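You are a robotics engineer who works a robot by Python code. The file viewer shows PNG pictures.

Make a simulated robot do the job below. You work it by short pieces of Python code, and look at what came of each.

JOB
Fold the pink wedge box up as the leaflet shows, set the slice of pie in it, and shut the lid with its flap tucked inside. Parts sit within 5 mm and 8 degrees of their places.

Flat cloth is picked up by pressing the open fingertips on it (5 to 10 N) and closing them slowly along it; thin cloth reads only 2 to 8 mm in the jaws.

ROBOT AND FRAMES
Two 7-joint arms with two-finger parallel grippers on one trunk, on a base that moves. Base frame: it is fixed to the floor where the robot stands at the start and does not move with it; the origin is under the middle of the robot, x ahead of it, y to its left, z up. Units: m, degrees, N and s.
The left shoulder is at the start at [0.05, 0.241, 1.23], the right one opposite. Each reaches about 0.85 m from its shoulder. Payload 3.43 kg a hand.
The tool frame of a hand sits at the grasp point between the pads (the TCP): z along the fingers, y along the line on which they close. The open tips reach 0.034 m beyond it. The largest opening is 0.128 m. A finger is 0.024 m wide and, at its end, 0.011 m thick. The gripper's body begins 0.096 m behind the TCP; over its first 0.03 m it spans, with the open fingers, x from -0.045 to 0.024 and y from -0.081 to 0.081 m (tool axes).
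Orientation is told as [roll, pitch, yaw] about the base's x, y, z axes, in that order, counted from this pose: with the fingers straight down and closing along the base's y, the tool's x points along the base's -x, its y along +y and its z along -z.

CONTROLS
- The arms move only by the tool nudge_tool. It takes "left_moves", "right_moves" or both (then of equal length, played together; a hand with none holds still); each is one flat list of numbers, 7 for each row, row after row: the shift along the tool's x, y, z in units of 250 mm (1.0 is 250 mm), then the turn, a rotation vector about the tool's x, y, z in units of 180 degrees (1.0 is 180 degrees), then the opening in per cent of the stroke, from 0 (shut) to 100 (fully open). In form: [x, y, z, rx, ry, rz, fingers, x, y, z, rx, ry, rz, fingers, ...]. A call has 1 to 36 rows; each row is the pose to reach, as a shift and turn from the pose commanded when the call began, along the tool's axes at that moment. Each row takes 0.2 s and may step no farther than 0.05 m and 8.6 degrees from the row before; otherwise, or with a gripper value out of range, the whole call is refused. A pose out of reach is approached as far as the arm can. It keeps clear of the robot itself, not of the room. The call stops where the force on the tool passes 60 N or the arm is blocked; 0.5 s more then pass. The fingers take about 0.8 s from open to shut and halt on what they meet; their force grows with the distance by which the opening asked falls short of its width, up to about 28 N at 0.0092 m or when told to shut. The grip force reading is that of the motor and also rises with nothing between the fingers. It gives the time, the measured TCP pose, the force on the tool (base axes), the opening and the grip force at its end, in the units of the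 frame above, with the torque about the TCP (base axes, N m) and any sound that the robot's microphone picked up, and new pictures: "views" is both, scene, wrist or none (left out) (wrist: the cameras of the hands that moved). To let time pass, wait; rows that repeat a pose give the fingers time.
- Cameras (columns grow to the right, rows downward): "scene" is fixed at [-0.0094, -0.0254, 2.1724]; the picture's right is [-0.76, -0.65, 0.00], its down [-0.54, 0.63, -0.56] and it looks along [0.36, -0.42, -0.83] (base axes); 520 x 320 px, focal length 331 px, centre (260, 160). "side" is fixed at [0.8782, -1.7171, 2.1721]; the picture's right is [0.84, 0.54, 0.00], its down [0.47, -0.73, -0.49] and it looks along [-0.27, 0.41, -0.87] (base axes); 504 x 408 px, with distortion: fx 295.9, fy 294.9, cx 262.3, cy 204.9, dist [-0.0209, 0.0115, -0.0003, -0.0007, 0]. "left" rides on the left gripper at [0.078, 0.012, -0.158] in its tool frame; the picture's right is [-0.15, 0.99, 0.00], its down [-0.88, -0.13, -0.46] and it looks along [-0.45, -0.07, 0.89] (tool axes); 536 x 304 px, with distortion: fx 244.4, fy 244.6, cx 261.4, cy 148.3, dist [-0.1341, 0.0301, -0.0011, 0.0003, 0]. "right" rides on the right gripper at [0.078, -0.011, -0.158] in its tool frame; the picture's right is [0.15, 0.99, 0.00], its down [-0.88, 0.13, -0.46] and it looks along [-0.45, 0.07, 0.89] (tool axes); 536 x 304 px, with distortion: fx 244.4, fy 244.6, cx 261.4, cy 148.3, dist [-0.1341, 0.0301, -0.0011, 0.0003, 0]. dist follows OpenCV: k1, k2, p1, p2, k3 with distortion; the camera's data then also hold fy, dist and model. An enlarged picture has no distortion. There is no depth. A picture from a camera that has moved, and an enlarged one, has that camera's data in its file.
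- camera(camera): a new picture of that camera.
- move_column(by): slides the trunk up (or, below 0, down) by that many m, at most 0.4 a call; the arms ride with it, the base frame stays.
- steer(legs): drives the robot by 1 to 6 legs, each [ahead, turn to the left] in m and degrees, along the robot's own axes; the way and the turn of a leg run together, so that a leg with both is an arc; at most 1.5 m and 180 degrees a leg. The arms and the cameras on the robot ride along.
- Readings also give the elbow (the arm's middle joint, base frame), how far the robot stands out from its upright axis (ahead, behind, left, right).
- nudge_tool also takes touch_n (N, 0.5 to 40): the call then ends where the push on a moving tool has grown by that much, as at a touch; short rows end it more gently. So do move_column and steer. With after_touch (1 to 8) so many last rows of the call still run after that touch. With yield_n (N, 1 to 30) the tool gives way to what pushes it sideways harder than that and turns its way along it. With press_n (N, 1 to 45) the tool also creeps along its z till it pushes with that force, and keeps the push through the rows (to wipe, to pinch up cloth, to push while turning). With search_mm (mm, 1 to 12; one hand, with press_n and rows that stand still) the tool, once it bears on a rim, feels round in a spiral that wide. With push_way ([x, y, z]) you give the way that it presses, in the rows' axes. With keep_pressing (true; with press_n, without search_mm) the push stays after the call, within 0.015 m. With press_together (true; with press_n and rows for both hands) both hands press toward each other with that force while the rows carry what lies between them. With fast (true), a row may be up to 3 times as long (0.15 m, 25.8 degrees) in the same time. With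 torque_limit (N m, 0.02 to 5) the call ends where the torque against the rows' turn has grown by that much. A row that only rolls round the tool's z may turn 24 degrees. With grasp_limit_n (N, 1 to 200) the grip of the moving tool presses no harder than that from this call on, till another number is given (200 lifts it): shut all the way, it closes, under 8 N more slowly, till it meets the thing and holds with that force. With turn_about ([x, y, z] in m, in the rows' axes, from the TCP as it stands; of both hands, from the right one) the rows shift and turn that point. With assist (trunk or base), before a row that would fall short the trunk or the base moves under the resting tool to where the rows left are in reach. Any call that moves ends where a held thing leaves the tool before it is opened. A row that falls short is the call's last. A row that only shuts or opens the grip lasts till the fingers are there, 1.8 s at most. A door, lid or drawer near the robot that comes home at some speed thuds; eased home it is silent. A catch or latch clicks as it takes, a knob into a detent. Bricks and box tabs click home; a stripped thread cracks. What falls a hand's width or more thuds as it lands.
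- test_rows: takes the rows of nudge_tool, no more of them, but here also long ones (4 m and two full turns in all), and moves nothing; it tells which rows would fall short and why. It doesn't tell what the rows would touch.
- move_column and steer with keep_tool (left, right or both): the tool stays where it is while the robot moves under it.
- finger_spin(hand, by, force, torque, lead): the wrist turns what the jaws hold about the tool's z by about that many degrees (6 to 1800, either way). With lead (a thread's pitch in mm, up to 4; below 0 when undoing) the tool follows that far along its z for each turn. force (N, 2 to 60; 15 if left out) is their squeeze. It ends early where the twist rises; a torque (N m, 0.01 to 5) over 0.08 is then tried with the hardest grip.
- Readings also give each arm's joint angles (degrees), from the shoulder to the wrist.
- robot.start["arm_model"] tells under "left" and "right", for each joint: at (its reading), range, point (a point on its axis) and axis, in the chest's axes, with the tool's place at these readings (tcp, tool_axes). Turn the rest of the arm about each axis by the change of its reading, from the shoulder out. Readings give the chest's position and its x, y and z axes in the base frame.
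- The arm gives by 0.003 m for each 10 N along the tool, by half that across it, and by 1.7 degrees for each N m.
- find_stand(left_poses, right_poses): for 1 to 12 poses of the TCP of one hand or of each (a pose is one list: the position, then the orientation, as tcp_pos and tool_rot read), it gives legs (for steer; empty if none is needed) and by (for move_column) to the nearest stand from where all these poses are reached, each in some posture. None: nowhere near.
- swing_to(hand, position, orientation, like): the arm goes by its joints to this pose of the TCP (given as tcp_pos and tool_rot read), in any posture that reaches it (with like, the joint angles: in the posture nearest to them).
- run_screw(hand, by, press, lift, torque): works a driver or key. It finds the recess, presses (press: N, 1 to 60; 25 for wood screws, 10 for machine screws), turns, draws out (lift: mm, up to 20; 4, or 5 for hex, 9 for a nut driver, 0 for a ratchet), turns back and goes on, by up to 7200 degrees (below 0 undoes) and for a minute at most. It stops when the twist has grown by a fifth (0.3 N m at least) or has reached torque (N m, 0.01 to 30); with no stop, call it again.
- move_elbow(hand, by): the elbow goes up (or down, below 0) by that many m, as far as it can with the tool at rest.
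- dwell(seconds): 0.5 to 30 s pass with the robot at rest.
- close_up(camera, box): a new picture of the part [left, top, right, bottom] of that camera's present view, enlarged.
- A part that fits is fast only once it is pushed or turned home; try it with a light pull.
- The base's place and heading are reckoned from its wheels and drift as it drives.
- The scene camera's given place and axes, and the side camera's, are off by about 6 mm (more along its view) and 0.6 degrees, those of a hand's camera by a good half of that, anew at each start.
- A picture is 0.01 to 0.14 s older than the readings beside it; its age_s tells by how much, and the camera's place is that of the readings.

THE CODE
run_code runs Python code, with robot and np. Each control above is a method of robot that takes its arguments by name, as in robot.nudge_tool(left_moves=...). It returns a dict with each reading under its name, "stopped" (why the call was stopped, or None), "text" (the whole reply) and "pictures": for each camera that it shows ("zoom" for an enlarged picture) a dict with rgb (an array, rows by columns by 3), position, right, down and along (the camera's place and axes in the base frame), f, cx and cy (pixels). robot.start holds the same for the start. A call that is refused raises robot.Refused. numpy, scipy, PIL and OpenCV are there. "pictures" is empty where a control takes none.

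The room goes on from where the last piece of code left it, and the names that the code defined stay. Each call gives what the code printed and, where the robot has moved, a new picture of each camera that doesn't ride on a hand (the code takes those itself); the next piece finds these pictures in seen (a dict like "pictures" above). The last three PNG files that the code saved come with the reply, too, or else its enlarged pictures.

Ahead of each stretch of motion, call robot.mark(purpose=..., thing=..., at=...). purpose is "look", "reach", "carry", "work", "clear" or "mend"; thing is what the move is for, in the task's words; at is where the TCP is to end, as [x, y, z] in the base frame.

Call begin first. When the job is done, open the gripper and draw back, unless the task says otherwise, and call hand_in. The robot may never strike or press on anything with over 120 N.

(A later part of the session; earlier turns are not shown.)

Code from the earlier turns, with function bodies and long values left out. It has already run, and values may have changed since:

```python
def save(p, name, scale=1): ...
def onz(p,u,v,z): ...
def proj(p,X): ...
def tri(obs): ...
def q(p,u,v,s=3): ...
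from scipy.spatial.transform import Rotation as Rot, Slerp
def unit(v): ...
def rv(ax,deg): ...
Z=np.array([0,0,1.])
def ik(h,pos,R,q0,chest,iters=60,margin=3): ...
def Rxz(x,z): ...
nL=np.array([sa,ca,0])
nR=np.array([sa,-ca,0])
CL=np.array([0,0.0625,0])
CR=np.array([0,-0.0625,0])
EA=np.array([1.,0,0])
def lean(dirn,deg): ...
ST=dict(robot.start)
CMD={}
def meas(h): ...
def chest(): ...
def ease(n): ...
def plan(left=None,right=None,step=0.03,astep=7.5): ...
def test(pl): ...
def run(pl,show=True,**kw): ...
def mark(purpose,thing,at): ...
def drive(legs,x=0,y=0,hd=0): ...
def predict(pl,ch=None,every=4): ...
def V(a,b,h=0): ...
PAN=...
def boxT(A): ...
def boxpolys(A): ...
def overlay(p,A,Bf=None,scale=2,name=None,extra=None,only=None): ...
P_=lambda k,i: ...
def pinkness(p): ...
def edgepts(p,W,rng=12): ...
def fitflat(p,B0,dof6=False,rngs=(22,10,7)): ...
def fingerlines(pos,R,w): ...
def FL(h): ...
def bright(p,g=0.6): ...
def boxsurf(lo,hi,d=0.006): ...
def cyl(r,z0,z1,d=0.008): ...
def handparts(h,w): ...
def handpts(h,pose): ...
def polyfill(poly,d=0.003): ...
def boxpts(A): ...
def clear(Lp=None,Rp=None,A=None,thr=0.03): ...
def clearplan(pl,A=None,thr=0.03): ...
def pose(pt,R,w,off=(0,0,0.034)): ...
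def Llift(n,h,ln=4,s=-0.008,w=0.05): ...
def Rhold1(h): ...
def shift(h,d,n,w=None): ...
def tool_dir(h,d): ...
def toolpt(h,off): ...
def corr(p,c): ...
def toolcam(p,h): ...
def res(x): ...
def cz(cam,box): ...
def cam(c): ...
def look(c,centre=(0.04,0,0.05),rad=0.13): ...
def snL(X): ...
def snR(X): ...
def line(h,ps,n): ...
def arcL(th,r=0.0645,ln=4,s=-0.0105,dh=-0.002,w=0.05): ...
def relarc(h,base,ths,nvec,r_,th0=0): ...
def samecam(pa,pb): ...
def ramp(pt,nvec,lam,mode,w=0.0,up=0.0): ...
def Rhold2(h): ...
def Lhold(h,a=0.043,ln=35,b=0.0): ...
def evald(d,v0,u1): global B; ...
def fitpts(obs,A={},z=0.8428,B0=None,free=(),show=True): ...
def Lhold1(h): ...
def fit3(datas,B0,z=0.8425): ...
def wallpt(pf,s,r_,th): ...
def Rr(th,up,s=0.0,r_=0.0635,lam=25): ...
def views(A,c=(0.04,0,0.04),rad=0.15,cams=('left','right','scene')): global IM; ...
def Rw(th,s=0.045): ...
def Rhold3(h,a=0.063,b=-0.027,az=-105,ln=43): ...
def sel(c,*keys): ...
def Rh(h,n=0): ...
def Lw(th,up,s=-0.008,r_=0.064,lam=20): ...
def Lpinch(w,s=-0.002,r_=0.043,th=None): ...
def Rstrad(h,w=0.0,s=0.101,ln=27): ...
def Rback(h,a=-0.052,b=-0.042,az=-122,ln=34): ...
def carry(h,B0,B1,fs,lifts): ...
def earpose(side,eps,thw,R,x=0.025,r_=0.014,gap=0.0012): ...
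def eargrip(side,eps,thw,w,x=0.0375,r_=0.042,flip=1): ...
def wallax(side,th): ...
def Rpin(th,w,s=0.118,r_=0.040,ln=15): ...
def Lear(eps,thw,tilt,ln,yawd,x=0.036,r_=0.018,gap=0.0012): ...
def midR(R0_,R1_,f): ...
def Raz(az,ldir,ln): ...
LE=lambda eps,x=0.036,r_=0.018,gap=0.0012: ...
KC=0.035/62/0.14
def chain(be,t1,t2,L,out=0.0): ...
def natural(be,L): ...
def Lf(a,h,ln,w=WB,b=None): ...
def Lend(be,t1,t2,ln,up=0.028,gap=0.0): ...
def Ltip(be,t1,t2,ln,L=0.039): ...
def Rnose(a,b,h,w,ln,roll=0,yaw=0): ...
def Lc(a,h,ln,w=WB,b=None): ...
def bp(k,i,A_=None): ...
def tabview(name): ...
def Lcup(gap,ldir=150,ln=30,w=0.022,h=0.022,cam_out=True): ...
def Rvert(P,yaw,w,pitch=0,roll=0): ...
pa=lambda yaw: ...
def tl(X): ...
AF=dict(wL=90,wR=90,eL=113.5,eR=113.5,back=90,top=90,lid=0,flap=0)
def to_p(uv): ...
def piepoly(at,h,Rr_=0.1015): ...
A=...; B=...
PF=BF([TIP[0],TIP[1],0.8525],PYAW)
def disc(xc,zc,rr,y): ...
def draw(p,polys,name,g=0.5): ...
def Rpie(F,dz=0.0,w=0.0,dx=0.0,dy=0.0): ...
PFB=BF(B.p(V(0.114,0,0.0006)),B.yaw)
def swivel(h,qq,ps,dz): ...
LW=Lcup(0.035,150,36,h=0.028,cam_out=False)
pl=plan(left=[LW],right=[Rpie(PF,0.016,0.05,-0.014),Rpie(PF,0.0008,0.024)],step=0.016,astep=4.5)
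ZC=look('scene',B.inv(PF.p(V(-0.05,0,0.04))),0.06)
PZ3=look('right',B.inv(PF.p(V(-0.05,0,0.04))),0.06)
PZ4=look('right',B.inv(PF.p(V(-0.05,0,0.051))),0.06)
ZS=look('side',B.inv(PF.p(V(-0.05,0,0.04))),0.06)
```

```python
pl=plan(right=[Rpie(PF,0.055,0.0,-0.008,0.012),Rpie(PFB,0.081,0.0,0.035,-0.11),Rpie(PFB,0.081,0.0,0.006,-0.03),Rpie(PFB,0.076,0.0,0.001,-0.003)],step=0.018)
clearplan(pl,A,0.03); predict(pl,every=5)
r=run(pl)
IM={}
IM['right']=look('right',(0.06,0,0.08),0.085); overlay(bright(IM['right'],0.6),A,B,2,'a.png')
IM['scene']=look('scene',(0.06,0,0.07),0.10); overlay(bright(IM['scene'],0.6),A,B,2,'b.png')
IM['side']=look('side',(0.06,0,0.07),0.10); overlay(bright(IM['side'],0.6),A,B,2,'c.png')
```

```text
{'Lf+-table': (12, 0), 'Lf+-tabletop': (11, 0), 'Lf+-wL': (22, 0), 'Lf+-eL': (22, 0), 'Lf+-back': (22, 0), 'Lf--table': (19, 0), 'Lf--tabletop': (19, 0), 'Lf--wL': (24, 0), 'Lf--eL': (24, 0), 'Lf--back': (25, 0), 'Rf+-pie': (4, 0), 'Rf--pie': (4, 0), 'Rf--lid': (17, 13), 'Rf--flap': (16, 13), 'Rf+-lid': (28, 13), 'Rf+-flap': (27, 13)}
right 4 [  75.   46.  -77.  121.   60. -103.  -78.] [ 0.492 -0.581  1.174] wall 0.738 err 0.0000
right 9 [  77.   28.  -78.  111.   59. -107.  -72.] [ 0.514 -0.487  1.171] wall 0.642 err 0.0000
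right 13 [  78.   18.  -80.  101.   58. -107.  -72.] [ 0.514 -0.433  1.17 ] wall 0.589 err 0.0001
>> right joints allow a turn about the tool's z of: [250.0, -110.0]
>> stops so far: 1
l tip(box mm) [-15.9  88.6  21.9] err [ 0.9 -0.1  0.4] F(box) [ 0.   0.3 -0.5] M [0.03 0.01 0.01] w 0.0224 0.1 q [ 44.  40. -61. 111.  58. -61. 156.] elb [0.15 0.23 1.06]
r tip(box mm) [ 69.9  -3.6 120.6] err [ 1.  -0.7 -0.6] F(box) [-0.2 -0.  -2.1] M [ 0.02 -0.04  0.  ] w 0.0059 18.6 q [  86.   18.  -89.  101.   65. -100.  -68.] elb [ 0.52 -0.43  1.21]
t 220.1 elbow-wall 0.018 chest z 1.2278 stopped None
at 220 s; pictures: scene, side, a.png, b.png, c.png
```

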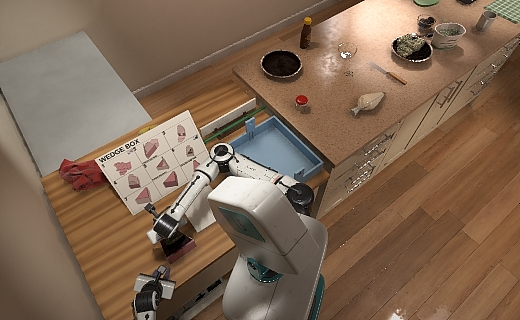

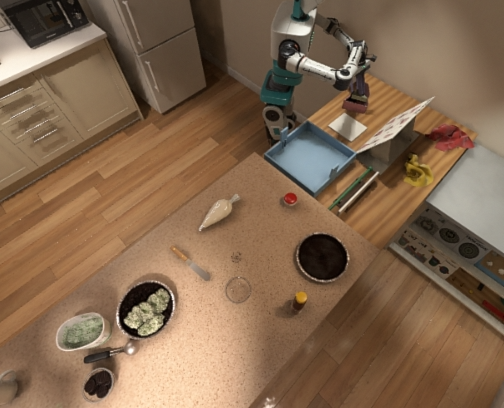

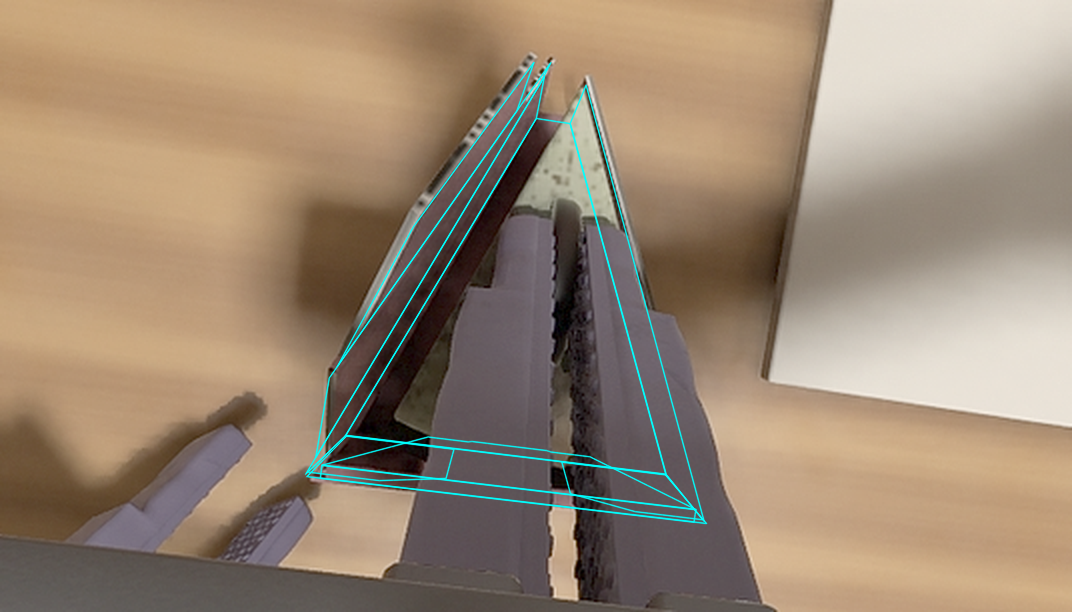

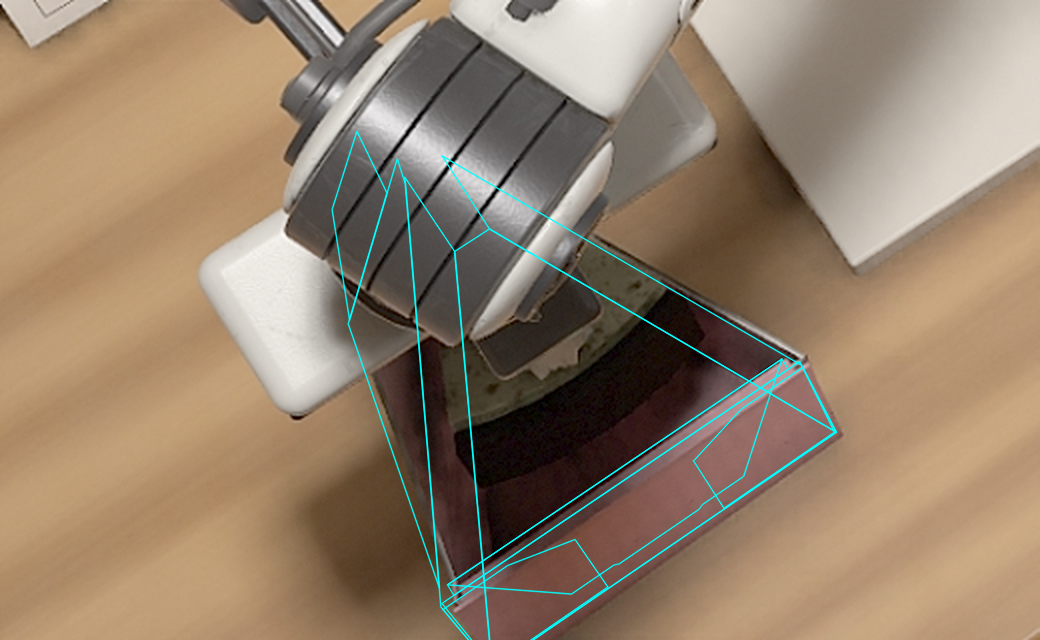

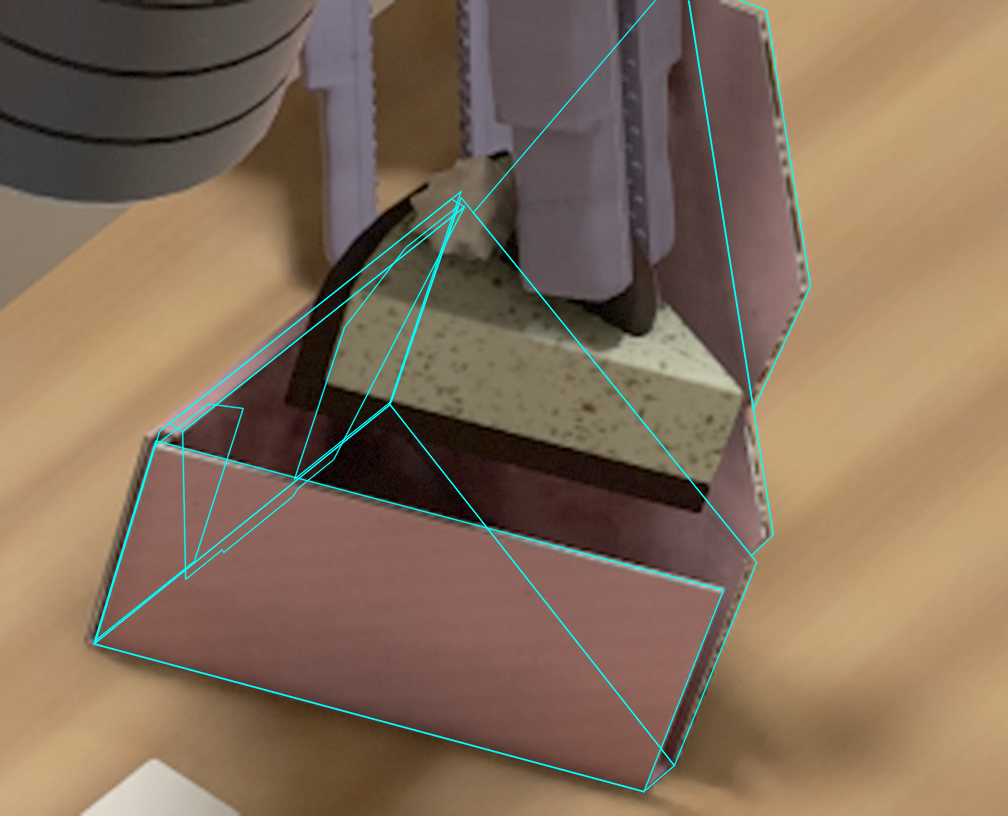

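```python
pl=plan(right=[Rpie(PFB,0.062,0.0,0.0,0.0),Rpie(PFB,0.03,0.0,-0.0003,0.0003),Rpie(PFB,0.007,0.0,-0.0003,0.0003)],step=0.012)
r=run(pl)
IM['right']=look('right',(0.06,0,0.045),0.085); overlay(bright(IM['right'],0.5),A,B,2,'a.png')
if not r['stopped'] and abs(ST['right_force'][2])<3.5:
    r=run({'right':[Rpie(PFB,dz,0.0,-0.0003,0.0003) for dz in (0.004,0.002,0.0005,-0.001)]},touch_n=3)
IM['right']=look('right',(0.06,0,0.045),0.085); save(bright(IM['right'],0.45),'b.png',2)
IM['side']=look('side',(0.06,0,0.05),0.09); save(bright(IM['side'],0.6),'c.png',2)
```

```text
>> right joints allow a turn about the tool's z of: [260.0, -110.0]
>> stops so far: 1
l tip(box mm) [-15.9  88.6  21.8] err [ 0.9 -0.1  0.3] F(box) [-0.2  0.3  0.2] M [ 0.02 -0.01  0.02] w 0.0224 0.2 q [ 44.  40. -61. 111.  58. -61. 156.] elb [0.15 0.23 1.06]
r tip(box mm) [69.3  0.8 50.8] err [ 1.9  0.2 -1.4] F(box) [-0.4  0.  -1.4] M [ 0.   -0.02  0.01] w 0.0059 18.2 q [ 80.  17. -94.  98.  58. -94. -66.] elb [ 0.51 -0.43  1.17]
t 222.0 elbow-wall 0.018 chest z 1.2278 stopped None
>> right joints allow a turn about the tool's z of: [260.0, -110.0]
>> stops so far: 1
>> stopped in row 4 (right hand): the force on the tool changed by as much as was asked; the commanded pose now lies on the row's line, as far along as the tool got
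l tip(box mm) [-16.1  88.5  21.8] err [ 0.7 -0.1  0.3] F(box) [0.5 0.  0. ] M [-0.01  0.05  0.  ] w 0.0224 0.0 q [ 44.  40. -61. 111.  58. -61. 156.] elb [0.15 0.23 1.06]
r tip(box mm) [69.6 -0.1 46. ] err [0. 0. 0.] F(box) [0.1 0.1 0.5] M [-0.   -0.04 -0.01] w 0.0059 18.0 q [ 79.  17. -94.  98.  57. -94. -66.] elb [ 0.51 -0.43  1.17]
t 223.5 elbow-wall 0.018 chest z 1.2278 stopped stopped in row 4 (right hand): the force on the tool changed by as much as was asked; the commanded pose now lies on the row's line, as far along as the tool got
at 223 s; pictures: scene, side, a.png, b.png, c.png
```

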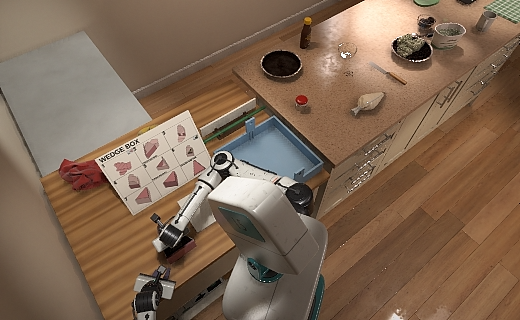

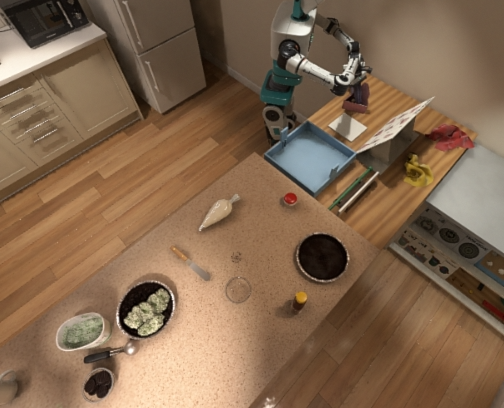

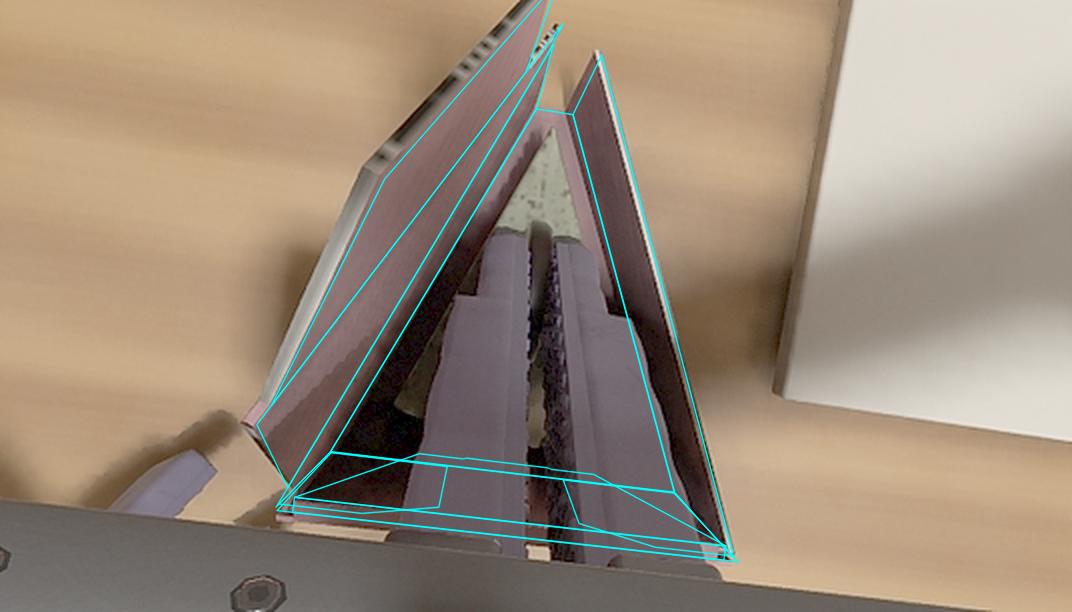

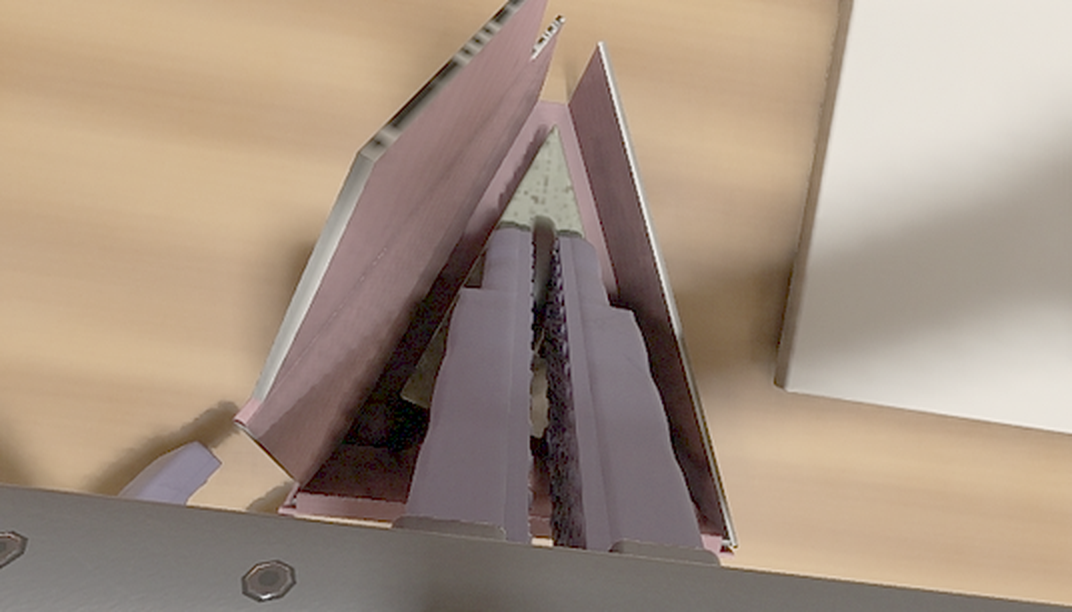

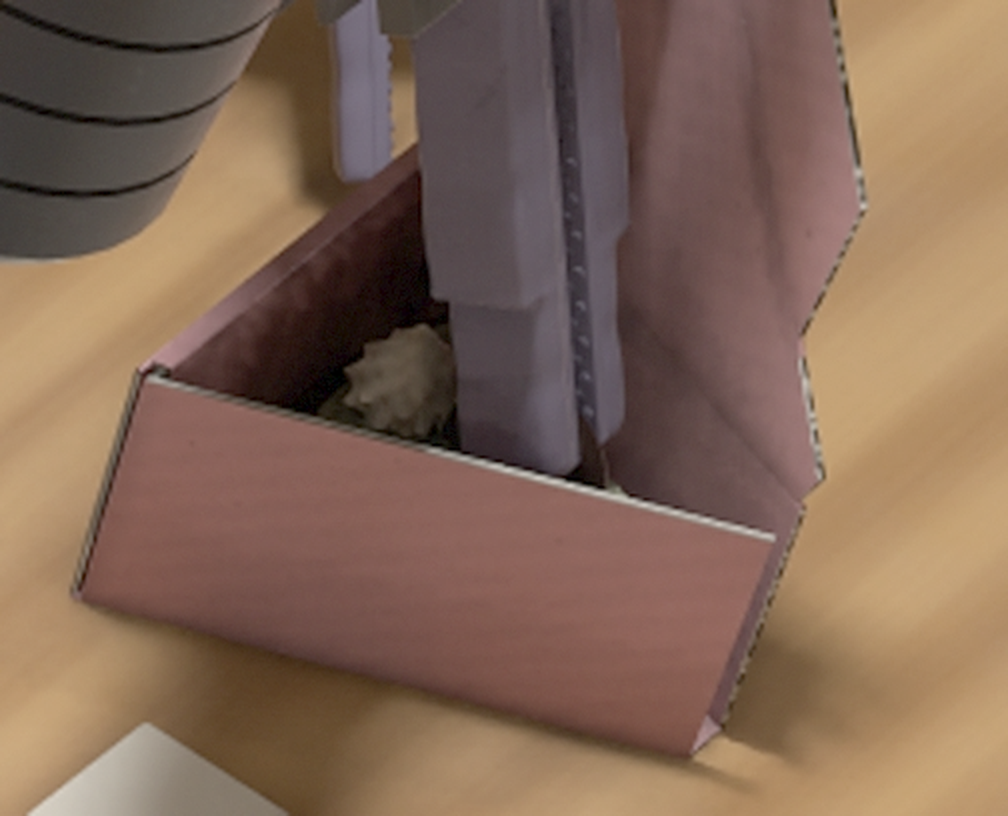

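```python
r_=IM['right']
for nm,uv,z in (('pie tip',(556,125),0.8795),('noseL',(539,101),0.8425),('noseR',(568,104),0.8425),('backOuter',(340,521),0.909),('backInner',(340,498),0.909),('backL',(279,515),0.909),('backR',(732,553),0.909),('wRnose',(601,42),0.9055),('fillL',(402,397),0.8795)):
    print(nm,np.round(1000*B.inv(onz(*q(r_,*uv,2),z)),1))
p_,R_=meas('right'); print(np.round(B.R.T@R_,3))
```

```text
pie tip [114.7   1.5  37.7]
noseL [130.6   6.1   0.7]
noseR [131.1  -4.1   0.7]
backOuter [-0.9 45.4 67.2]
backInner [ 5.1 46.1 67.2]
backL [-1.1 61.1 67.2]
backR [  2.  -59.7  67.2]
wRnose [131.3  -5.4  63.7]
fillL [28.  36.6 37.7]
[[ 0.917 -0.004  0.399]
 [-0.003 -1.    -0.003]
 [ 0.399  0.002 -0.917]]
at 223 s; pictures: none, as the robot has not moved
```

```python
F0=np.array(PAN['flap'][3][0]); EF=unit(np.array(PAN['flap'][3][1])-F0); OF=V(-EF[1],EF[0],0)
def edgepts(poly,st=0.001):
    poly=np.array(poly); return np.vstack([np.linspace(a,b,max(2,int(np.linalg.norm(b-a)/st)),endpoint=False) for a,b in zip(poly,np.roll(poly,-1,0))])
TH2=0.00085
EP={k:edgepts(PAN[k][3])+V(0,0,-TH2) for k in ('lid','flap')}
def inpoly(P,poly):
    poly=np.array(poly)[:,:2]; e=np.roll(poly,-1,0)-poly
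    c=e[None,:,0]*(P[:,None,1]-poly[None,:,1])-e[None,:,1]*(P[:,None,0]-poly[None,:,0])
    return (c>=0).all(1)|(c<=0).all(1)
def LT(lam,phi): return boxT(dict(AF,lid=lam,flap=phi))
def flappt(lam,phi,al,L,out=TH2):
    T_=LT(lam,phi)['flap']; return T_[0]@(F0+al*EF+L*OF-out*Z)+T_[1]
def tobox(ps): return (B.inv(ps[0]),B.R.T@ps[1],ps[2])
def contacts(x,ps):
    T_=LT(*x); p,R,w=ps; out=[]
    for sg in (1,-1):
        for (y1,z0,z1) in ((0.0098,-0.002,0.034),(0.017,-0.09,-0.002)):
            vs=np.array([[sx*0.012,sg*(w/2+yy),z1] for sx in (1,-1) for yy in (0,y1)]); VW=vs@R.T+p
            c=V(0,sg*(w/2+y1/2),(z0+z1)/2); hs=V(0.012,y1/2,(z1-z0)/2)
            for k in ('lid','flap'):
                loc=(VW-T_[k][1])@T_[k][0]; g=-loc[:,2]-TH2; ok=inpoly(loc,PAN[k][3])&(g<0.003)&(g>-0.003)
                for i in np.where(ok)[0]: out.append((k,VW[i],T_[k][0][:,2],g[i],sg))
                PW=EP[k]@T_[k][0].T+T_[k][1]; l=(PW-p)@R-c; dd=np.abs(l)-hs; g=dd.max(1)
                idx=np.where(g<0.0005)[0]
                if len(idx):
                    i=idx[np.argmin(g[idx])]; j=np.argmax(dd[i]); n=R[:,j]*np.sign(l[i,j]); o=np.argsort(dd[i])
                    if dd[i,o[1]]>-0.0012:
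                        ed=unit(PW[(i+1)%len(PW)]-PW[i-1]); n2=np.cross(ed,R[:,o[0]])
                        if np.linalg.norm(n2)>0.2: n2=unit(n2); n=n2*np.sign(n2@(n+R[:,o[1]]*np.sign(l[i,o[1]])))
                    out.append((k,PW[i],n,g[i],sg))
    return T_,out
def simlid(rows_,mu=0.9,kf=1.0,err=(0,0,0),sub=8,x0=(2.,0.),rest=(0.,0.),show=True):
    x=np.array(x0,float); r0=np.array(rest,float); kk=np.array([KC*0.132,KC*0.099*kf])*57.3; KP=4000.
    rows_=[tobox(r) for r in rows_]; rows_=[(p+np.array(err),R,w) for p,R,w in rows_]; prev=rows_[0]; log=[]
    for a,b in zip(rows_,rows_[1:]):
        sl=Slerp([0,1],Rot.from_matrix([a[1],b[1]]))
        for s in np.arange(1,sub+1)/sub:
            ps=(a[0]+(b[0]-a[0])*s,sl(s).as_matrix(),a[2]+(b[2]-a[2])*s); T_,cs=contacts(x,ps)
            ax=[T_['wL'][0]@PAN['lid'][2],T_['lid'][0]@PAN['flap'][2]]; hp=[T_['wL'][0]@PAN['lid'][1]+T_['wL'][1],T_['lid'][0]@PAN['flap'][1]+T_['lid'][1]]
            tq=-kk*np.radians(x-r0)+np.array([0.003*np.sin(np.radians(x[0])),0]); dx=np.zeros(2); N=np.zeros(len(cs)); K0=np.diag(kk*(1 if cs else 8))
            if cs:
                J=np.array([np.stack([np.cross(ax[0],c[1]-hp[0]),np.cross(ax[1],c[1]-hp[1])*(c[0]=='flap')],1) for c in cs]); n=np.array([c[2] for c in cs]); g=np.array([c[3] for c in cs])
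                mv=np.array([c[1]-(prev[1]@(ps[1].T@(c[1]-ps[0]))+prev[0]) for c in cs]); Jn=np.einsum('ci,cij->cj',n,J); Jt=J-n[:,:,None]*Jn[:,None,:]; mt=mv-n*(n*mv).sum(1)[:,None]
                K0=K0+np.eye(2)*0.05; act=g<0.0002; N=act*0.5
                for it in range(40):
                    sp=np.linalg.norm(Jt@dx-mt,axis=1); wt=mu*N/np.maximum(sp,2e-5)
                    H=K0+KP*(Jn[act].T@Jn[act])+np.einsum('c,cij,cik->jk',wt,Jt,Jt); f=tq-KP*Jn[act].T@g[act]+np.einsum('c,cij,ci->j',wt,Jt,mt)
                    dx=0.5*dx+0.5*np.linalg.solve(H,f); gg=g+Jn@dx; act=gg<0; N=0.75*N+0.25*np.minimum(KP*np.maximum(-gg,0),6)
            else: dx=np.linalg.solve(K0,tq)
            x=x+np.clip(np.degrees(dx),-4,4); r0=np.maximum(r0,x-62); prev=ps
        info=[]
        for c,n_ in zip(cs,N):
            if n_>0.05:
                l=(c[1]-T_[c[0]][1])@T_[c[0]][0]-F0; info.append('%s%+d al%.0f L%.0f N%.1f'%(c[0],c[4],1000*l@EF,1000*l@OF,n_))
        tp=flappt(*x,0.074,0.03); log.append((x.copy(),(tp-CR)@nR,tp[2],info))
        if show: print(np.round(x),'tip n %.1f h %.1f'%(1000*(tp-CR)@nR,1000*tp[2]),info)
    return log
for lam,phi in ((90,90),(75,90),(65,100),(60,100),(55,105),(52,108),(50,110)):
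    print(lam,phi,[(round(1000*(flappt(lam,phi,al,L)-CR)@nR,1),round(1000*flappt(lam,phi,al,L)[2],1)) for al,L in ((0,0),(0.011,0.03),(0.074,0.03),(0.099,0))])
```

```text
90 90 [(np.float64(-5.7), np.float64(64.3)), (np.float64(-5.4), np.float64(34.3)), (np.float64(-3.9), np.float64(34.3)), (np.float64(-3.3), np.float64(64.3))]
75 90 [(np.float64(-8.1), np.float64(90.9)), (np.float64(-2.3), np.float64(59.9)), (np.float64(0.2), np.float64(48.2)), (np.float64(-4.0), np.float64(72.6))]
65 100 [(np.float64(-12.2), np.float64(107.6)), (np.float64(-7.9), np.float64(76.0)), (np.float64(-3.5), np.float64(56.9)), (np.float64(-5.3), np.float64(77.7))]
60 100 [(np.float64(-15.0), np.float64(115.6)), (np.float64(-8.9), np.float64(84.2)), (np.float64(-3.2), np.float64(61.7)), (np.float64(-6.2), np.float64(80.2))]
55 105 [(np.float64(-18.3), np.float64(123.1)), (np.float64(-12.8), np.float64(91.7)), (np.float64(-5.7), np.float64(65.9)), (np.float64(-7.2), np.float64(82.5))]
52 108 [(np.float64(-20.5), np.float64(127.4)), (np.float64(-15.4), np.float64(96.0)), (np.float64(-7.4), np.float64(68.3)), (np.float64(-7.9), np.float64(83.8))]
50 110 [(np.float64(-22.0), np.float64(130.1)), (np.float64(-17.2), np.float64(98.9)), (np.float64(-8.5), np.float64(69.9)), (np.float64(-8.3), np.float64(84.7))]
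at 223 s; pictures: none, as the robot has not moved
```

```python
WF=0.026
def Rflap(lam,phi,L,al=0.055,ln=18,roll=0,az=None,w=None,gap=0.0):
    "right finger's tip touches the flap's outer face at (al, L); roll>0 leans the hand to the right"
    w=WF if w is None else w; T_=LT(lam,phi)['flap']; e=T_[0]@EF; m=-T_[0][:,2]
    d=unit(V(e[0],e[1],0)) if az is None else rv(Z,az)@EA
    R=Rxz(d,rv(d,roll)@lean(d,ln))
    vs=np.array([[sx*0.012,w/2+yy,0.034] for sx in (1,-1) for yy in (0,0.0098)]); ref=V(0,w/2+0.0049,0.034)
    return pose(flappt(lam,phi,al,L)+m*(gap-(((vs-ref)@R.T)@m).min()),R,w,ref)
def mkrows(keys,step=0.007):
    sv=CMD['right']; CMD['right']=keys[0]; o=plan(right=keys[1:],step=step,astep=4)['right']; CMD['right']=sv; return [keys[0]]+o
keys=[Rflap(2,0,0.014,az=-5,gap=0.003),Rflap(25,12,0.016,az=2),Rflap(40,25,0.018,az=10),Rflap(48,45,0.019),Rflap(50,70,0.019),Rflap(52,95,0.017),Rflap(54,108,0.016)]
for k in keys:
    qq,e,P=ik('right',k[0],k[1],ST['right_joint angles'],chest()); print(np.round(1000*B.inv(k[0]+k[1]@V(0,WF/2,0.034))),np.round(qq),'%.4f'%e)
import time; t0=time.time(); lg=simlid(mkrows(keys)); print(time.time()-t0)
```

```text
[ 97.  36. 137.] [  85.    6.  -75.   42.   94. -102. -106.] 0.0000
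[ 83.   1. 134.] [  84.   14.  -76.   57.   96. -102. -106.] 0.0002
[ 74. -21. 120.] [  83.   17.  -78.   63.   96. -102. -111.] 0.0001
[ 68. -31. 106.] [  82.   19.  -80.   67.   96. -101. -113.] 0.0001
[ 64. -32.  98.] [  81.   19.  -80.   68.   96. -101. -113.] 0.0001
[ 60. -28.  91.] [  80.   18.  -80.   68.   95. -100. -113.] 0.0001
[ 58. -25.  88.] [  80.   18.  -81.   67.   95. -100. -114.] 0.0001
[2. 0.] tip n -21.7 h 134.6 []
[6. 1.] tip n -18.0 h 134.3 []
[11.  2.] tip n -13.3 h 133.2 ['flap+1 al46 L12 N0.1']
[16.  3.] tip n -8.8 h 131.6 ['flap+1 al46 L13 N0.1']
[21.  4.] tip n -4.7 h 129.5 ['flap+1 al45 L15 N0.1']
[25.  6.] tip n -1.0 h 127.0 ['flap+1 al44 L16 N0.1']
[29.  7.] tip n 2.5 h 124.1 ['flap+1 al44 L18 N0.2']
[34.  8.] tip n 6.0 h 120.5 ['flap+1 al43 L19 N0.2']
[39. 10.] tip n 9.3 h 116.4 ['flap+1 al43 L20 N0.2']
[43. 11.] tip n 12.2 h 112.1 ['flap+1 al43 L21 N0.2']
[47. 13.] tip n 14.7 h 107.5 ['flap+1 al43 L21 N0.2']
[52. 14.] tip n 17.0 h 102.5 ['flap+1 al43 L22 N0.3']
[54. 24.] tip n 18.5 h 95.9 ['flap+1 al42 L21 N0.5']
[59. 24.] tip n 20.2 h 90.3 ['flap+1 al42 L9 N0.2', 'flap+1 al42 L18 N0.4']
[64. 19.] tip n 21.7 h 86.6 ['flap+1 al41 L13 N0.5']
[68. 16.] tip n 22.8 h 83.4 ['flap+1 al66 L0 N0.1', 'flap+1 al65 L10 N0.6']
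[70. 13.] tip n 23.2 h 82.6 ['flap+1 al65 L8 N0.6']
0.2831754684448242
at 223 s; pictures: none, as the robot has not moved
```

```python
def Rfl(lam,phi,Lo=0.027,al=0.062,ln=10,roll=25,az=5,w=None,gap=0.0):
    w=WF if w is None else w; T_=LT(lam,phi)['flap']; m=-T_[0][:,2]
    d=rv(Z,az)@EA; R=Rxz(d,rv(d,roll)@lean(d,ln))
    if R[:,1]@m<0: return pose(flappt(lam,phi,al,Lo)+m*gap,R,w,(-0.012,w/2+0.0098,0.034))
    return pose(flappt(lam,phi,al,Lo-0.0098)+m*gap,R,w,(-0.012,w/2,0.034))
def lidkeys(Lo=0.027,L0=0.022,lamA=50,lamB=54,phiB=110,**kw):
    return [Rfl(2,0,L0,gap=0.004,**kw),Rfl(20,6,L0+0.3*(Lo-L0),**kw),Rfl(40,13,L0+0.8*(Lo-L0),**kw),Rfl(lamA,22,Lo,**kw),Rfl(lamA+3,40,Lo,**kw),Rfl(lamA+3,58,Lo,**kw),Rfl(lamA+1,76,Lo,**kw),Rfl((lamA+lamB)/2,95,Lo,**kw),Rfl(lamB,phiB,Lo,**kw)]
keys=lidkeys()
for k in keys:
    qq,e,P=ik('right',k[0],k[1],ST['right_joint angles'],chest()); print(np.round(1000*B.inv(k[0]+k[1]@V(-0.012,WF/2,0.034))),np.round(qq),'%.4f'%e)
lg=simlid(mkrows(keys,0.006))
```

```text
[102.  29. 142.] [  79.   30.  -72.   76.   95.  -80. -111.] 0.0001
[ 92.   2. 138.] [  78.   35.  -72.   84.   96.  -79. -109.] 0.0000
[ 83. -22. 123.] [  76.   40.  -73.   90.   96.  -77. -109.] 0.0000
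[ 78. -33. 110.] [  75.   42.  -74.   93.   95.  -75. -109.] 0.0000
[ 74. -35.  99.] [  74.   43.  -75.   94.   95.  -73. -108.] 0.0000
[ 70. -34.  92.] [  73.   43.  -75.   94.   94.  -72. -108.] 0.0000
[ 68. -30.  90.] [  73.   42.  -75.   94.   94.  -72. -108.] 0.0000
[ 65. -27.  86.] [  72.   42.  -76.   94.   93.  -72. -107.] 0.0000
[ 63. -23.  83.] [  72.   41.  -76.   94.   93.  -71. -107.] 0.0000
[2. 1.] tip n -21.4 h 134.6 []
[4. 2.] tip n -18.9 h 134.4 []
[8. 3.] tip n -15.4 h 133.8 ['flap+1 al60 L30 N0.1']
[12.  4.] tip n -11.8 h 132.8 ['flap+1 al62 L23 N0.1']
[16.  6.] tip n -8.1 h 131.3 ['flap+1 al62 L23 N0.1']
[20.  7.] tip n -4.7 h 129.4 ['flap+1 al62 L24 N0.1']
[24.  9.] tip n -1.3 h 127.1 ['flap+1 al62 L24 N0.1']
[28. 10.] tip n 2.0 h 124.3 ['flap+1 al62 L25 N0.2']
[32. 11.] tip n 5.2 h 121.2 ['flap+1 al62 L25 N0.2']
[36. 13.] tip n 8.1 h 117.6 ['flap+1 al62 L26 N0.2']
[39. 15.] tip n 10.7 h 113.9 ['flap+1 al62 L26 N0.2']
[43. 16.] tip n 13.1 h 109.9 ['flap+1 al62 L27 N0.2']
[47. 17.] tip n 15.3 h 105.5 ['flap+1 al62 L27 N0.3']
[50. 22.] tip n 16.9 h 100.7 ['flap+1 al62 L27 N0.3']
[51. 30.] tip n 17.6 h 95.2 ['flap+1 al62 L27 N0.5']
[53. 38.] tip n 17.7 h 89.6 ['flap+1 al62 L27 N0.6']
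[54. 49.] tip n 16.1 h 83.6 ['flap+1 al62 L27 N0.8']
[52. 68.] tip n 10.4 h 77.7 ['flap+1 al62 L16 N1.7']
[53. 89.] tip n 2.2 h 71.2 ['flap+1 al62 L16 N1.7']
[ 54. 103.] tip n -4.5 h 67.0 ['flap+1 al62 L16 N1.6']
[ 55. 109.] tip n -7.9 h 65.5 ['flap+1 al62 L16 N1.6']
at 223 s; pictures: none, as the robot has not moved
```

```python
cases=[(0.7,1,(0,0,0)),(0.5,1,(0,0,0)),(0.7,1.3,(0,0,0)),(1.2,1,(0,0,0)),(0.8,1,(0,0,0.003)),(0.8,1,(0,0,-0.003)),(0.8,1,(0.003,0,0)),(0.8,1,(-0.003,0,0)),(0.8,1,(0,0.003,0)),(0.8,1,(0,-0.003,0))]
for kw in (dict(),dict(Lo=0.0295,L0=0.024),dict(Lo=0.032,L0=0.024),dict(Lo=0.0295,L0=0.024,roll=35),dict(Lo=0.0295,L0=0.024,al=0.067),dict(Lo=0.0295,L0=0.024,roll=15)):
    rw=mkrows(lidkeys(**kw),0.006)
    print(kw,[tuple(int(v) for v in simlid(rw,mu,kf,er,show=False)[-1][0]) for mu,kf,er in cases])
```

```text
{} [(55, 109), (76, 8), (76, 8), (54, 109), (51, 106), (58, 111), (52, 105), (57, 114), (57, 122), (53, 100)]
{'Lo': 0.0295, 'L0': 0.024} [(54, 109), (58, 110), (78, 11), (54, 109), (49, 106), (58, 111), (51, 105), (57, 113), (57, 119), (54, 101)]
{'Lo': 0.032, 'L0': 0.024} [(55, 109), (55, 109), (55, 109), (55, 109), (52, 107), (59, 111), (54, 106), (56, 112), (56, 118), (57, 101)]
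{'Lo': 0.0295, 'L0': 0.024, 'roll': 35} [(55, 109), (57, 110), (80, 10), (55, 109), (48, 106), (59, 111), (49, 105), (57, 113), (57, 120), (52, 101)]
{'Lo': 0.0295, 'L0': 0.024, 'al': 0.067} [(54, 109), (56, 109), (59, 110), (54, 109), (49, 107), (58, 110), (51, 106), (57, 113), (57, 119), (54, 101)]
{'Lo': 0.0295, 'L0': 0.024, 'roll': 15} [(55, 109), (77, 12), (77, 11), (55, 109), (52, 107), (59, 111), (54, 106), (57, 113), (57, 120), (57, 100)]
at 223 s; pictures: none, as the robot has not moved
```

```python
KW=dict(Lo=0.031,L0=0.0235,al=0.064)
keys=lidkeys(**KW)
def Lback(gap):
    ps=Lcup(0.0,145,35,h=0.03,cam_out=False); p,R,w=tobox(ps)
    cs=[p+R@V(0.012,sg*w/2,0.034) for sg in (1,-1)]; cb,cw=sorted(cs,key=lambda c:c[0])
    d=np.linalg.solve(np.array([[-1,0],nL[:2]]),[gap+0.0015+cb[0],gap+0.0009-(cw-CL)@nL])
    return (ps[0]+B.d(V(d[0],d[1],0)),ps[1],w)
LB=Lback(0.0012); p,R,w=tobox(LB); print([np.round(1000*(p+R@V(0.012,sg*w/2,0.034)),1) for sg in (1,-1)])
p0_,Rq,_=CMD['right']; Rk=B.R.T@keys[0][1]; Rq_b=B.R.T@Rq
wr=[(p0_+B.d(V(-0.004,-0.001,0.032)),Rq,0.016),pose(V(0.078,-0.014,0.115),midR(Rq_b,Rk,0.4),0.016),pose(V(0.112,-0.016,0.152),midR(Rq_b,Rk,0.82),0.022),pose(V(0.121,0.018,0.163),Rk,WF),pose(V(0.119,0.043,0.156),Rk,WF),keys[0]]
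sv=CMD['right']; CMD['right']=(p0_,Rq,0.016); plR=plan(right=wr,step=0.014,astep=5)['right']; CMD['right']=sv
plL=plan(left=[LB],step=0.005)['left']; print(len(plR),len(plL))
pl={'left':[CMD['left']]*(len(plR)-len(plL))+plL,'right':plR}
for i in range(len(plR)): print(i,np.round(1000*B.inv(plR[i][0]+0.034*plR[i][1][:,2])),{k:v for k,v in clear(pl['left'][i],plR[i],A,0.016).items() if 'table' not in k})
predict(pl,every=5); test(pl)
```

```text
[array([-2.7, 44.8, 28. ]), array([13.9, 58.8, 32. ])]
17 9
0 [68. -0. 51.] {'Rf+-wR': 8, 'Rf--wL': 9, 'Rf--lid': 9, 'Rbody-lid': 13, 'Rbody-flap': 16}
1 [66. -1. 62.] {'Rf+-wR': 8, 'Rf--wL': 10, 'Rf--lid': 9}
2 [66. -1. 75.] {'Rf--lid': 10}
3 [66. -2. 87.] {'Rf--lid': 10, 'Rf--flap': 14}
4 [69. -6. 98.] {'Rf--lid': 13, 'Rf--flap': 14}
5 [ 74. -12. 108.] {'Rf--lid': 16, 'Rf--flap': 16}
6 [ 80. -15. 118.] {}
7 [ 87. -17. 128.] {'Rf--flap': 14}
8 [ 97. -18. 138.] {'Rf--flap': 11}
9 [106. -18. 147.] {'Rf--flap': 14}
10 [113. -15. 153.] {'Lf+-wL': 15, 'Lf+-eL': 15, 'Lf+-back': 15}
11 [119.  -4. 159.] {'Lf+-wL': 13, 'Lf+-eL': 12, 'Lf+-back': 12, 'Lf--wL': 13, 'Lf--eL': 13, 'Lf--back': 13}
12 [121.  13. 162.] {'Lf+-wL': 12, 'Lf+-eL': 10, 'Lf+-back': 10, 'Lf--wL': 10, 'Lf--eL': 10, 'Lf--back': 11}
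13 [121.  28. 162.] {'Lf+-wL': 12, 'Lf+-eL': 8, 'Lf+-back': 8, 'Lf+-in': 16, 'Lf--wL': 8, 'Lf--eL': 8, 'Lf--back': 9, 'Rf+-flap': 13}
14 [119.  42. 158.] {'Lf+-wL': 12, 'Lf+-eL': 5, 'Lf+-back': 5, 'Lf+-in': 12, 'Lf--wL': 5, 'Lf--eL': 7, 'Lf--back': 7, 'Rf+-flap': 7}
15 [117.  43. 151.] {'Lf+-wL': 12, 'Lf+-eL': 4, 'Lf+-back': 4, 'Lf+-in': 9, 'Lf--wL': 3, 'Lf--eL': 5, 'Lf--lid': 14, 'Lf--back': 6, 'Lf--top': 15, 'Lf--in': 15, 'Rf+-flap': 4}
16 [115.  42. 145.] {'Lf+-wL': 12, 'Lf+-eL': 3, 'Lf+-back': 3, 'Lf+-in': 7, 'Lf--wL': 3, 'Lf--eL': 5, 'Lf--lid': 13, 'Lf--back': 5, 'Lf--top': 14, 'Lf--in': 14, 'Rf+-flap': 1}
left 4 [ 44.  40. -61. 110.  59. -61. 154.] [0.152 0.228 1.056] wall 0.016 err 0.0001
left 9 [ 44.  40. -61. 110.  59. -62. 154.] [0.156 0.226 1.055] wall 0.017 err 0.0000
left 14 [ 46.  35. -62. 107.  60. -64. 155.] [0.176 0.213 1.052] wall 0.026 err 0.0001
left 16 [ 46.  35. -62. 106.  61. -64. 155.] [0.18  0.21  1.052] wall 0.028 err 0.0000
right 4 [ 82.  25. -86. 103.  66. -93. -72.] [ 0.52 -0.47  1.19] wall 0.624 err 0.0000
right 9 [ 80.  39. -74.  95.  87. -83. -99.] [ 0.509 -0.545  1.191] wall 0.700 err 0.0000
right 14 [  80.   29.  -70.   75.   95.  -82. -112.] [ 0.517 -0.496  1.185] wall 0.650 err 0.0000
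right 16 [  78.   30.  -71.   76.   95.  -80. -112.] [ 0.516 -0.498  1.178] wall 0.652 err 0.0001
every row is in reach 17 rows
at 223 s; pictures: scene, side
```

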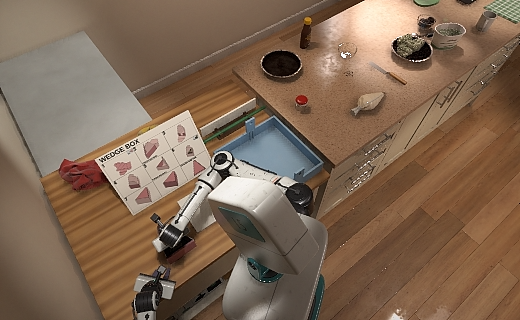

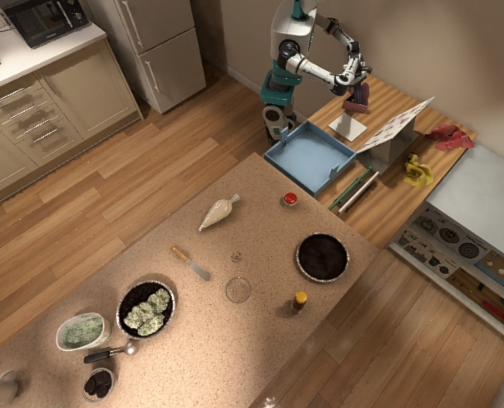

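```python
mark('clear','slice of pie',wr[0][0])
run({'right':[(p0_,Rq,0.016)]},show=False); print(ST['right_width'],ST['right_force'])
keys[0]=Rfl(2,0,0.0235,gap=0.007,al=0.064); wr[-1]=keys[0]; wr[-2]=pose(V(0.12,0.045,0.157),Rk,WF)
plR=plan(right=wr,step=0.014,astep=5)['right']
pl={'left':[CMD['left']]*(len(plR)-len(plL))+plL,'right':plR}
mark('reach','flap of the lid',keys[0][0])
r=run(pl)
views(A,c=(0.075,0.01,0.10),rad=0.10,cams=('right','scene','side'))
```

```text
0.0159 [0.4, 0.0, 0.1]
>> left joints allow a turn about the tool's z of: [360.0, -50.0]
>> right joints allow a turn about the tool's z of: [280.0, -60.0]
>> stops so far: 1
l tip(box mm) [ 0.4 59.6 23.5] err [-0.2 -0.9 -0. ] F(box) [ 0.2 -0.2  0. ] M [-0.02  0.02  0.01] w 0.0224 0.0 q [ 46.  34. -62. 107.  60. -64. 156.] elb [0.18 0.21 1.05]
r tip(box mm) [115.8  44.8 145.3] err [-0.5  0.6  0.1] F(box) [ 1.1 -0.3 -0.2] M [0.01 0.02 0.  ] w 0.0272 0.1 q [  78.   29.  -71.   75.   95.  -80. -112.] elb [ 0.52 -0.49  1.18]
t 228.0 elbow-wall 0.029 chest z 1.2274 stopped None
at 228 s; pictures: scene, side, a.png, b.png, c.png
```

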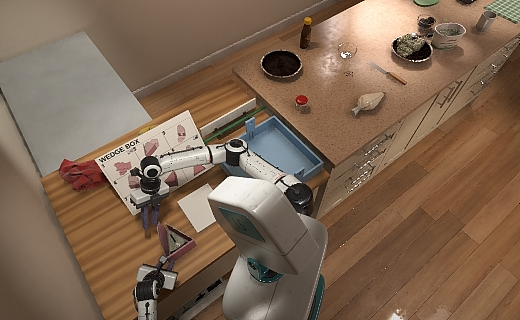

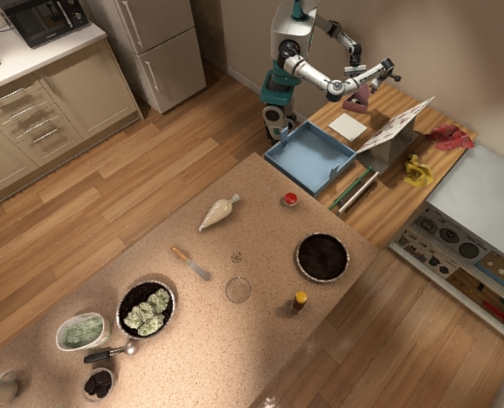

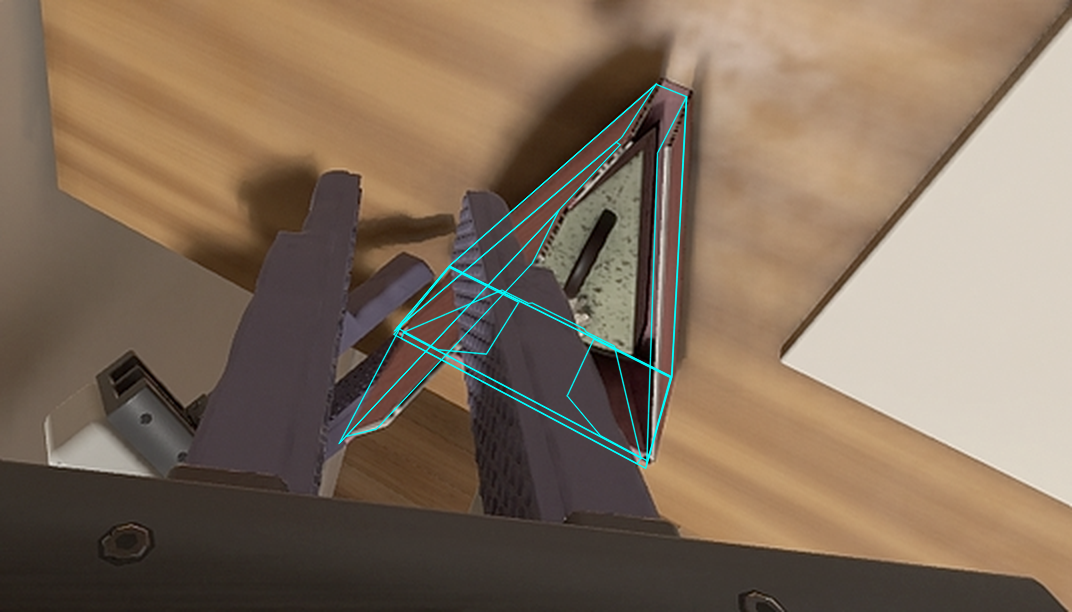

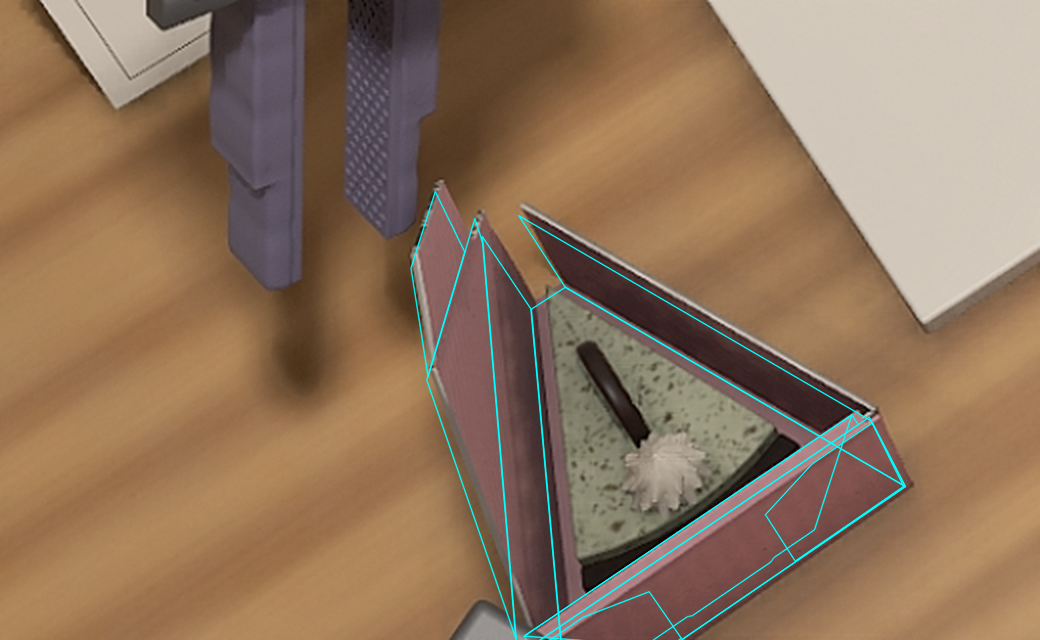

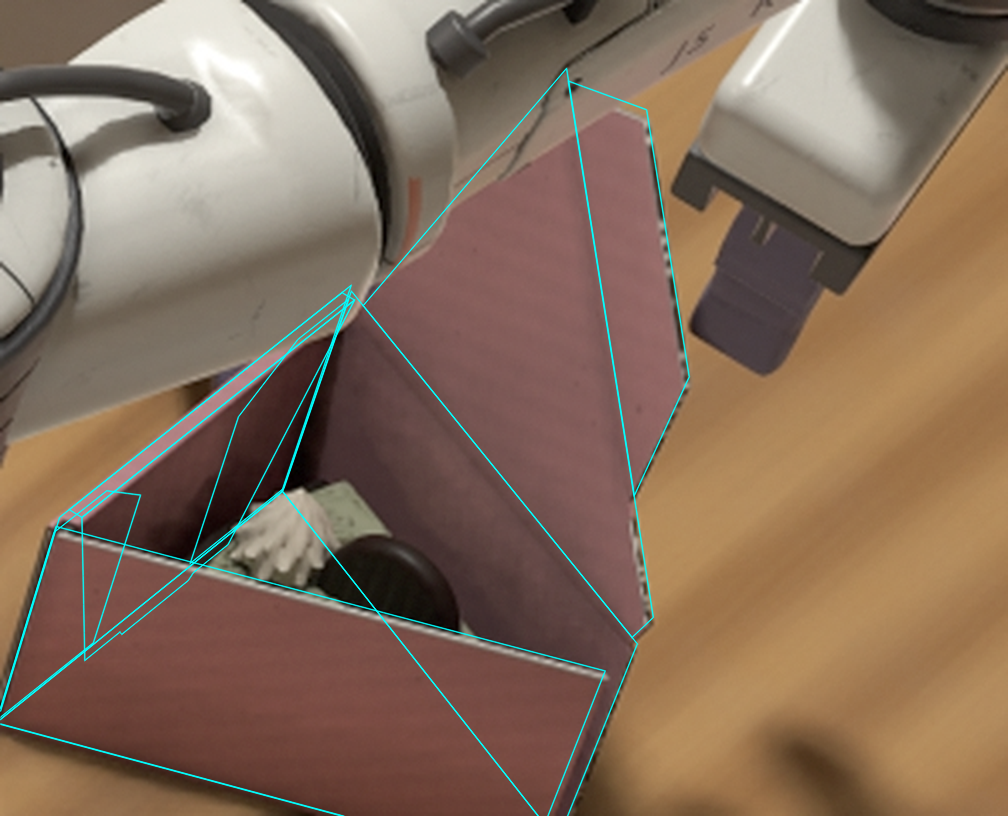

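```python
s_,d_,r_=IM['scene'],IM['side'],IM['right']; PIEIN=dict(IM)
p_,R_=meas('right'); w_=ST['right_width']
for nm,obs,X in (('flap front',[q(s_,441,183,2),q(d_,684,380,2)],bp('flap',2)),('flap rear',[q(s_,415,258,2),q(d_,645,122,2),q(r_,385,423,2)],bp('flap',3)),('lid corner',[q(s_,480,213,2),q(d_,648,620,2),q(r_,626,140,2)],bp('lid',2)),('wR nose',[q(s_,524,206,2),q(d_,606,676,2),q(r_,664,148,2)],bp('wR',2)),
     ('flap root',[q(d_,632,497,2),q(r_,566,208,2)],bp('flap',1)),('lid peak',[q(s_,434,369,2),q(r_,346,440,2)],bp('lid',3)),
     ('finger',[q(s_,414,230,2),q(d_,691,334,2)],B.inv(p_+R_@V(-0.0115,w_/2+0.009,0.033)))):
    Y,e=tri(obs); print(nm,np.round(1000*B.inv(Y),1),'model',np.round(1000*X,1),'d',np.round(1000*(B.inv(Y)-X),1),np.round(1000*np.array(e),1))
print((proj(s_,p_+R_@V(-0.0115,w_/2+0.0013,0.034))[0]+0.5)*2-0.5)
```

```text
flap front [115.1   8.1 135.9] model [114.6  11.  134.9] d [ 0.6 -2.9  1. ] [0.2 0.2]
flap rear [ 75.9  25.3 178.2] model [ 73.6  27.4 179.4] d [ 2.3 -2.1 -1.2] [0.4 0.5 0.5]
lid corner [131.5   4.1  74. ] model [130.7   5.8  74.4] d [ 0.8 -1.7 -0.4] [0.5 1.  1.2]
wR nose [130.5  -8.1  63.7] model [128.6  -6.   63.5] d [ 1.9 -2.1  0.2] [0.9 0.4 0.9]
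flap root [112.6  11.6  96.3] model [111.5  13.5  95.7] d [ 1.1 -2.   0.6] [0.7 0.7]
lid peak [ 47.5  37.6 167.9] model [ 45.3  40.1 168.7] d [ 2.2 -2.5 -0.8] [0.7 0.7]
finger [106.6  22.2 136.2] model [106.6  22.2 138.5] d [ 0.   0.  -2.3] [0.3 0.3]
[388.4161 239.4054]
at 228 s; pictures: none, as the robot has not moved
```

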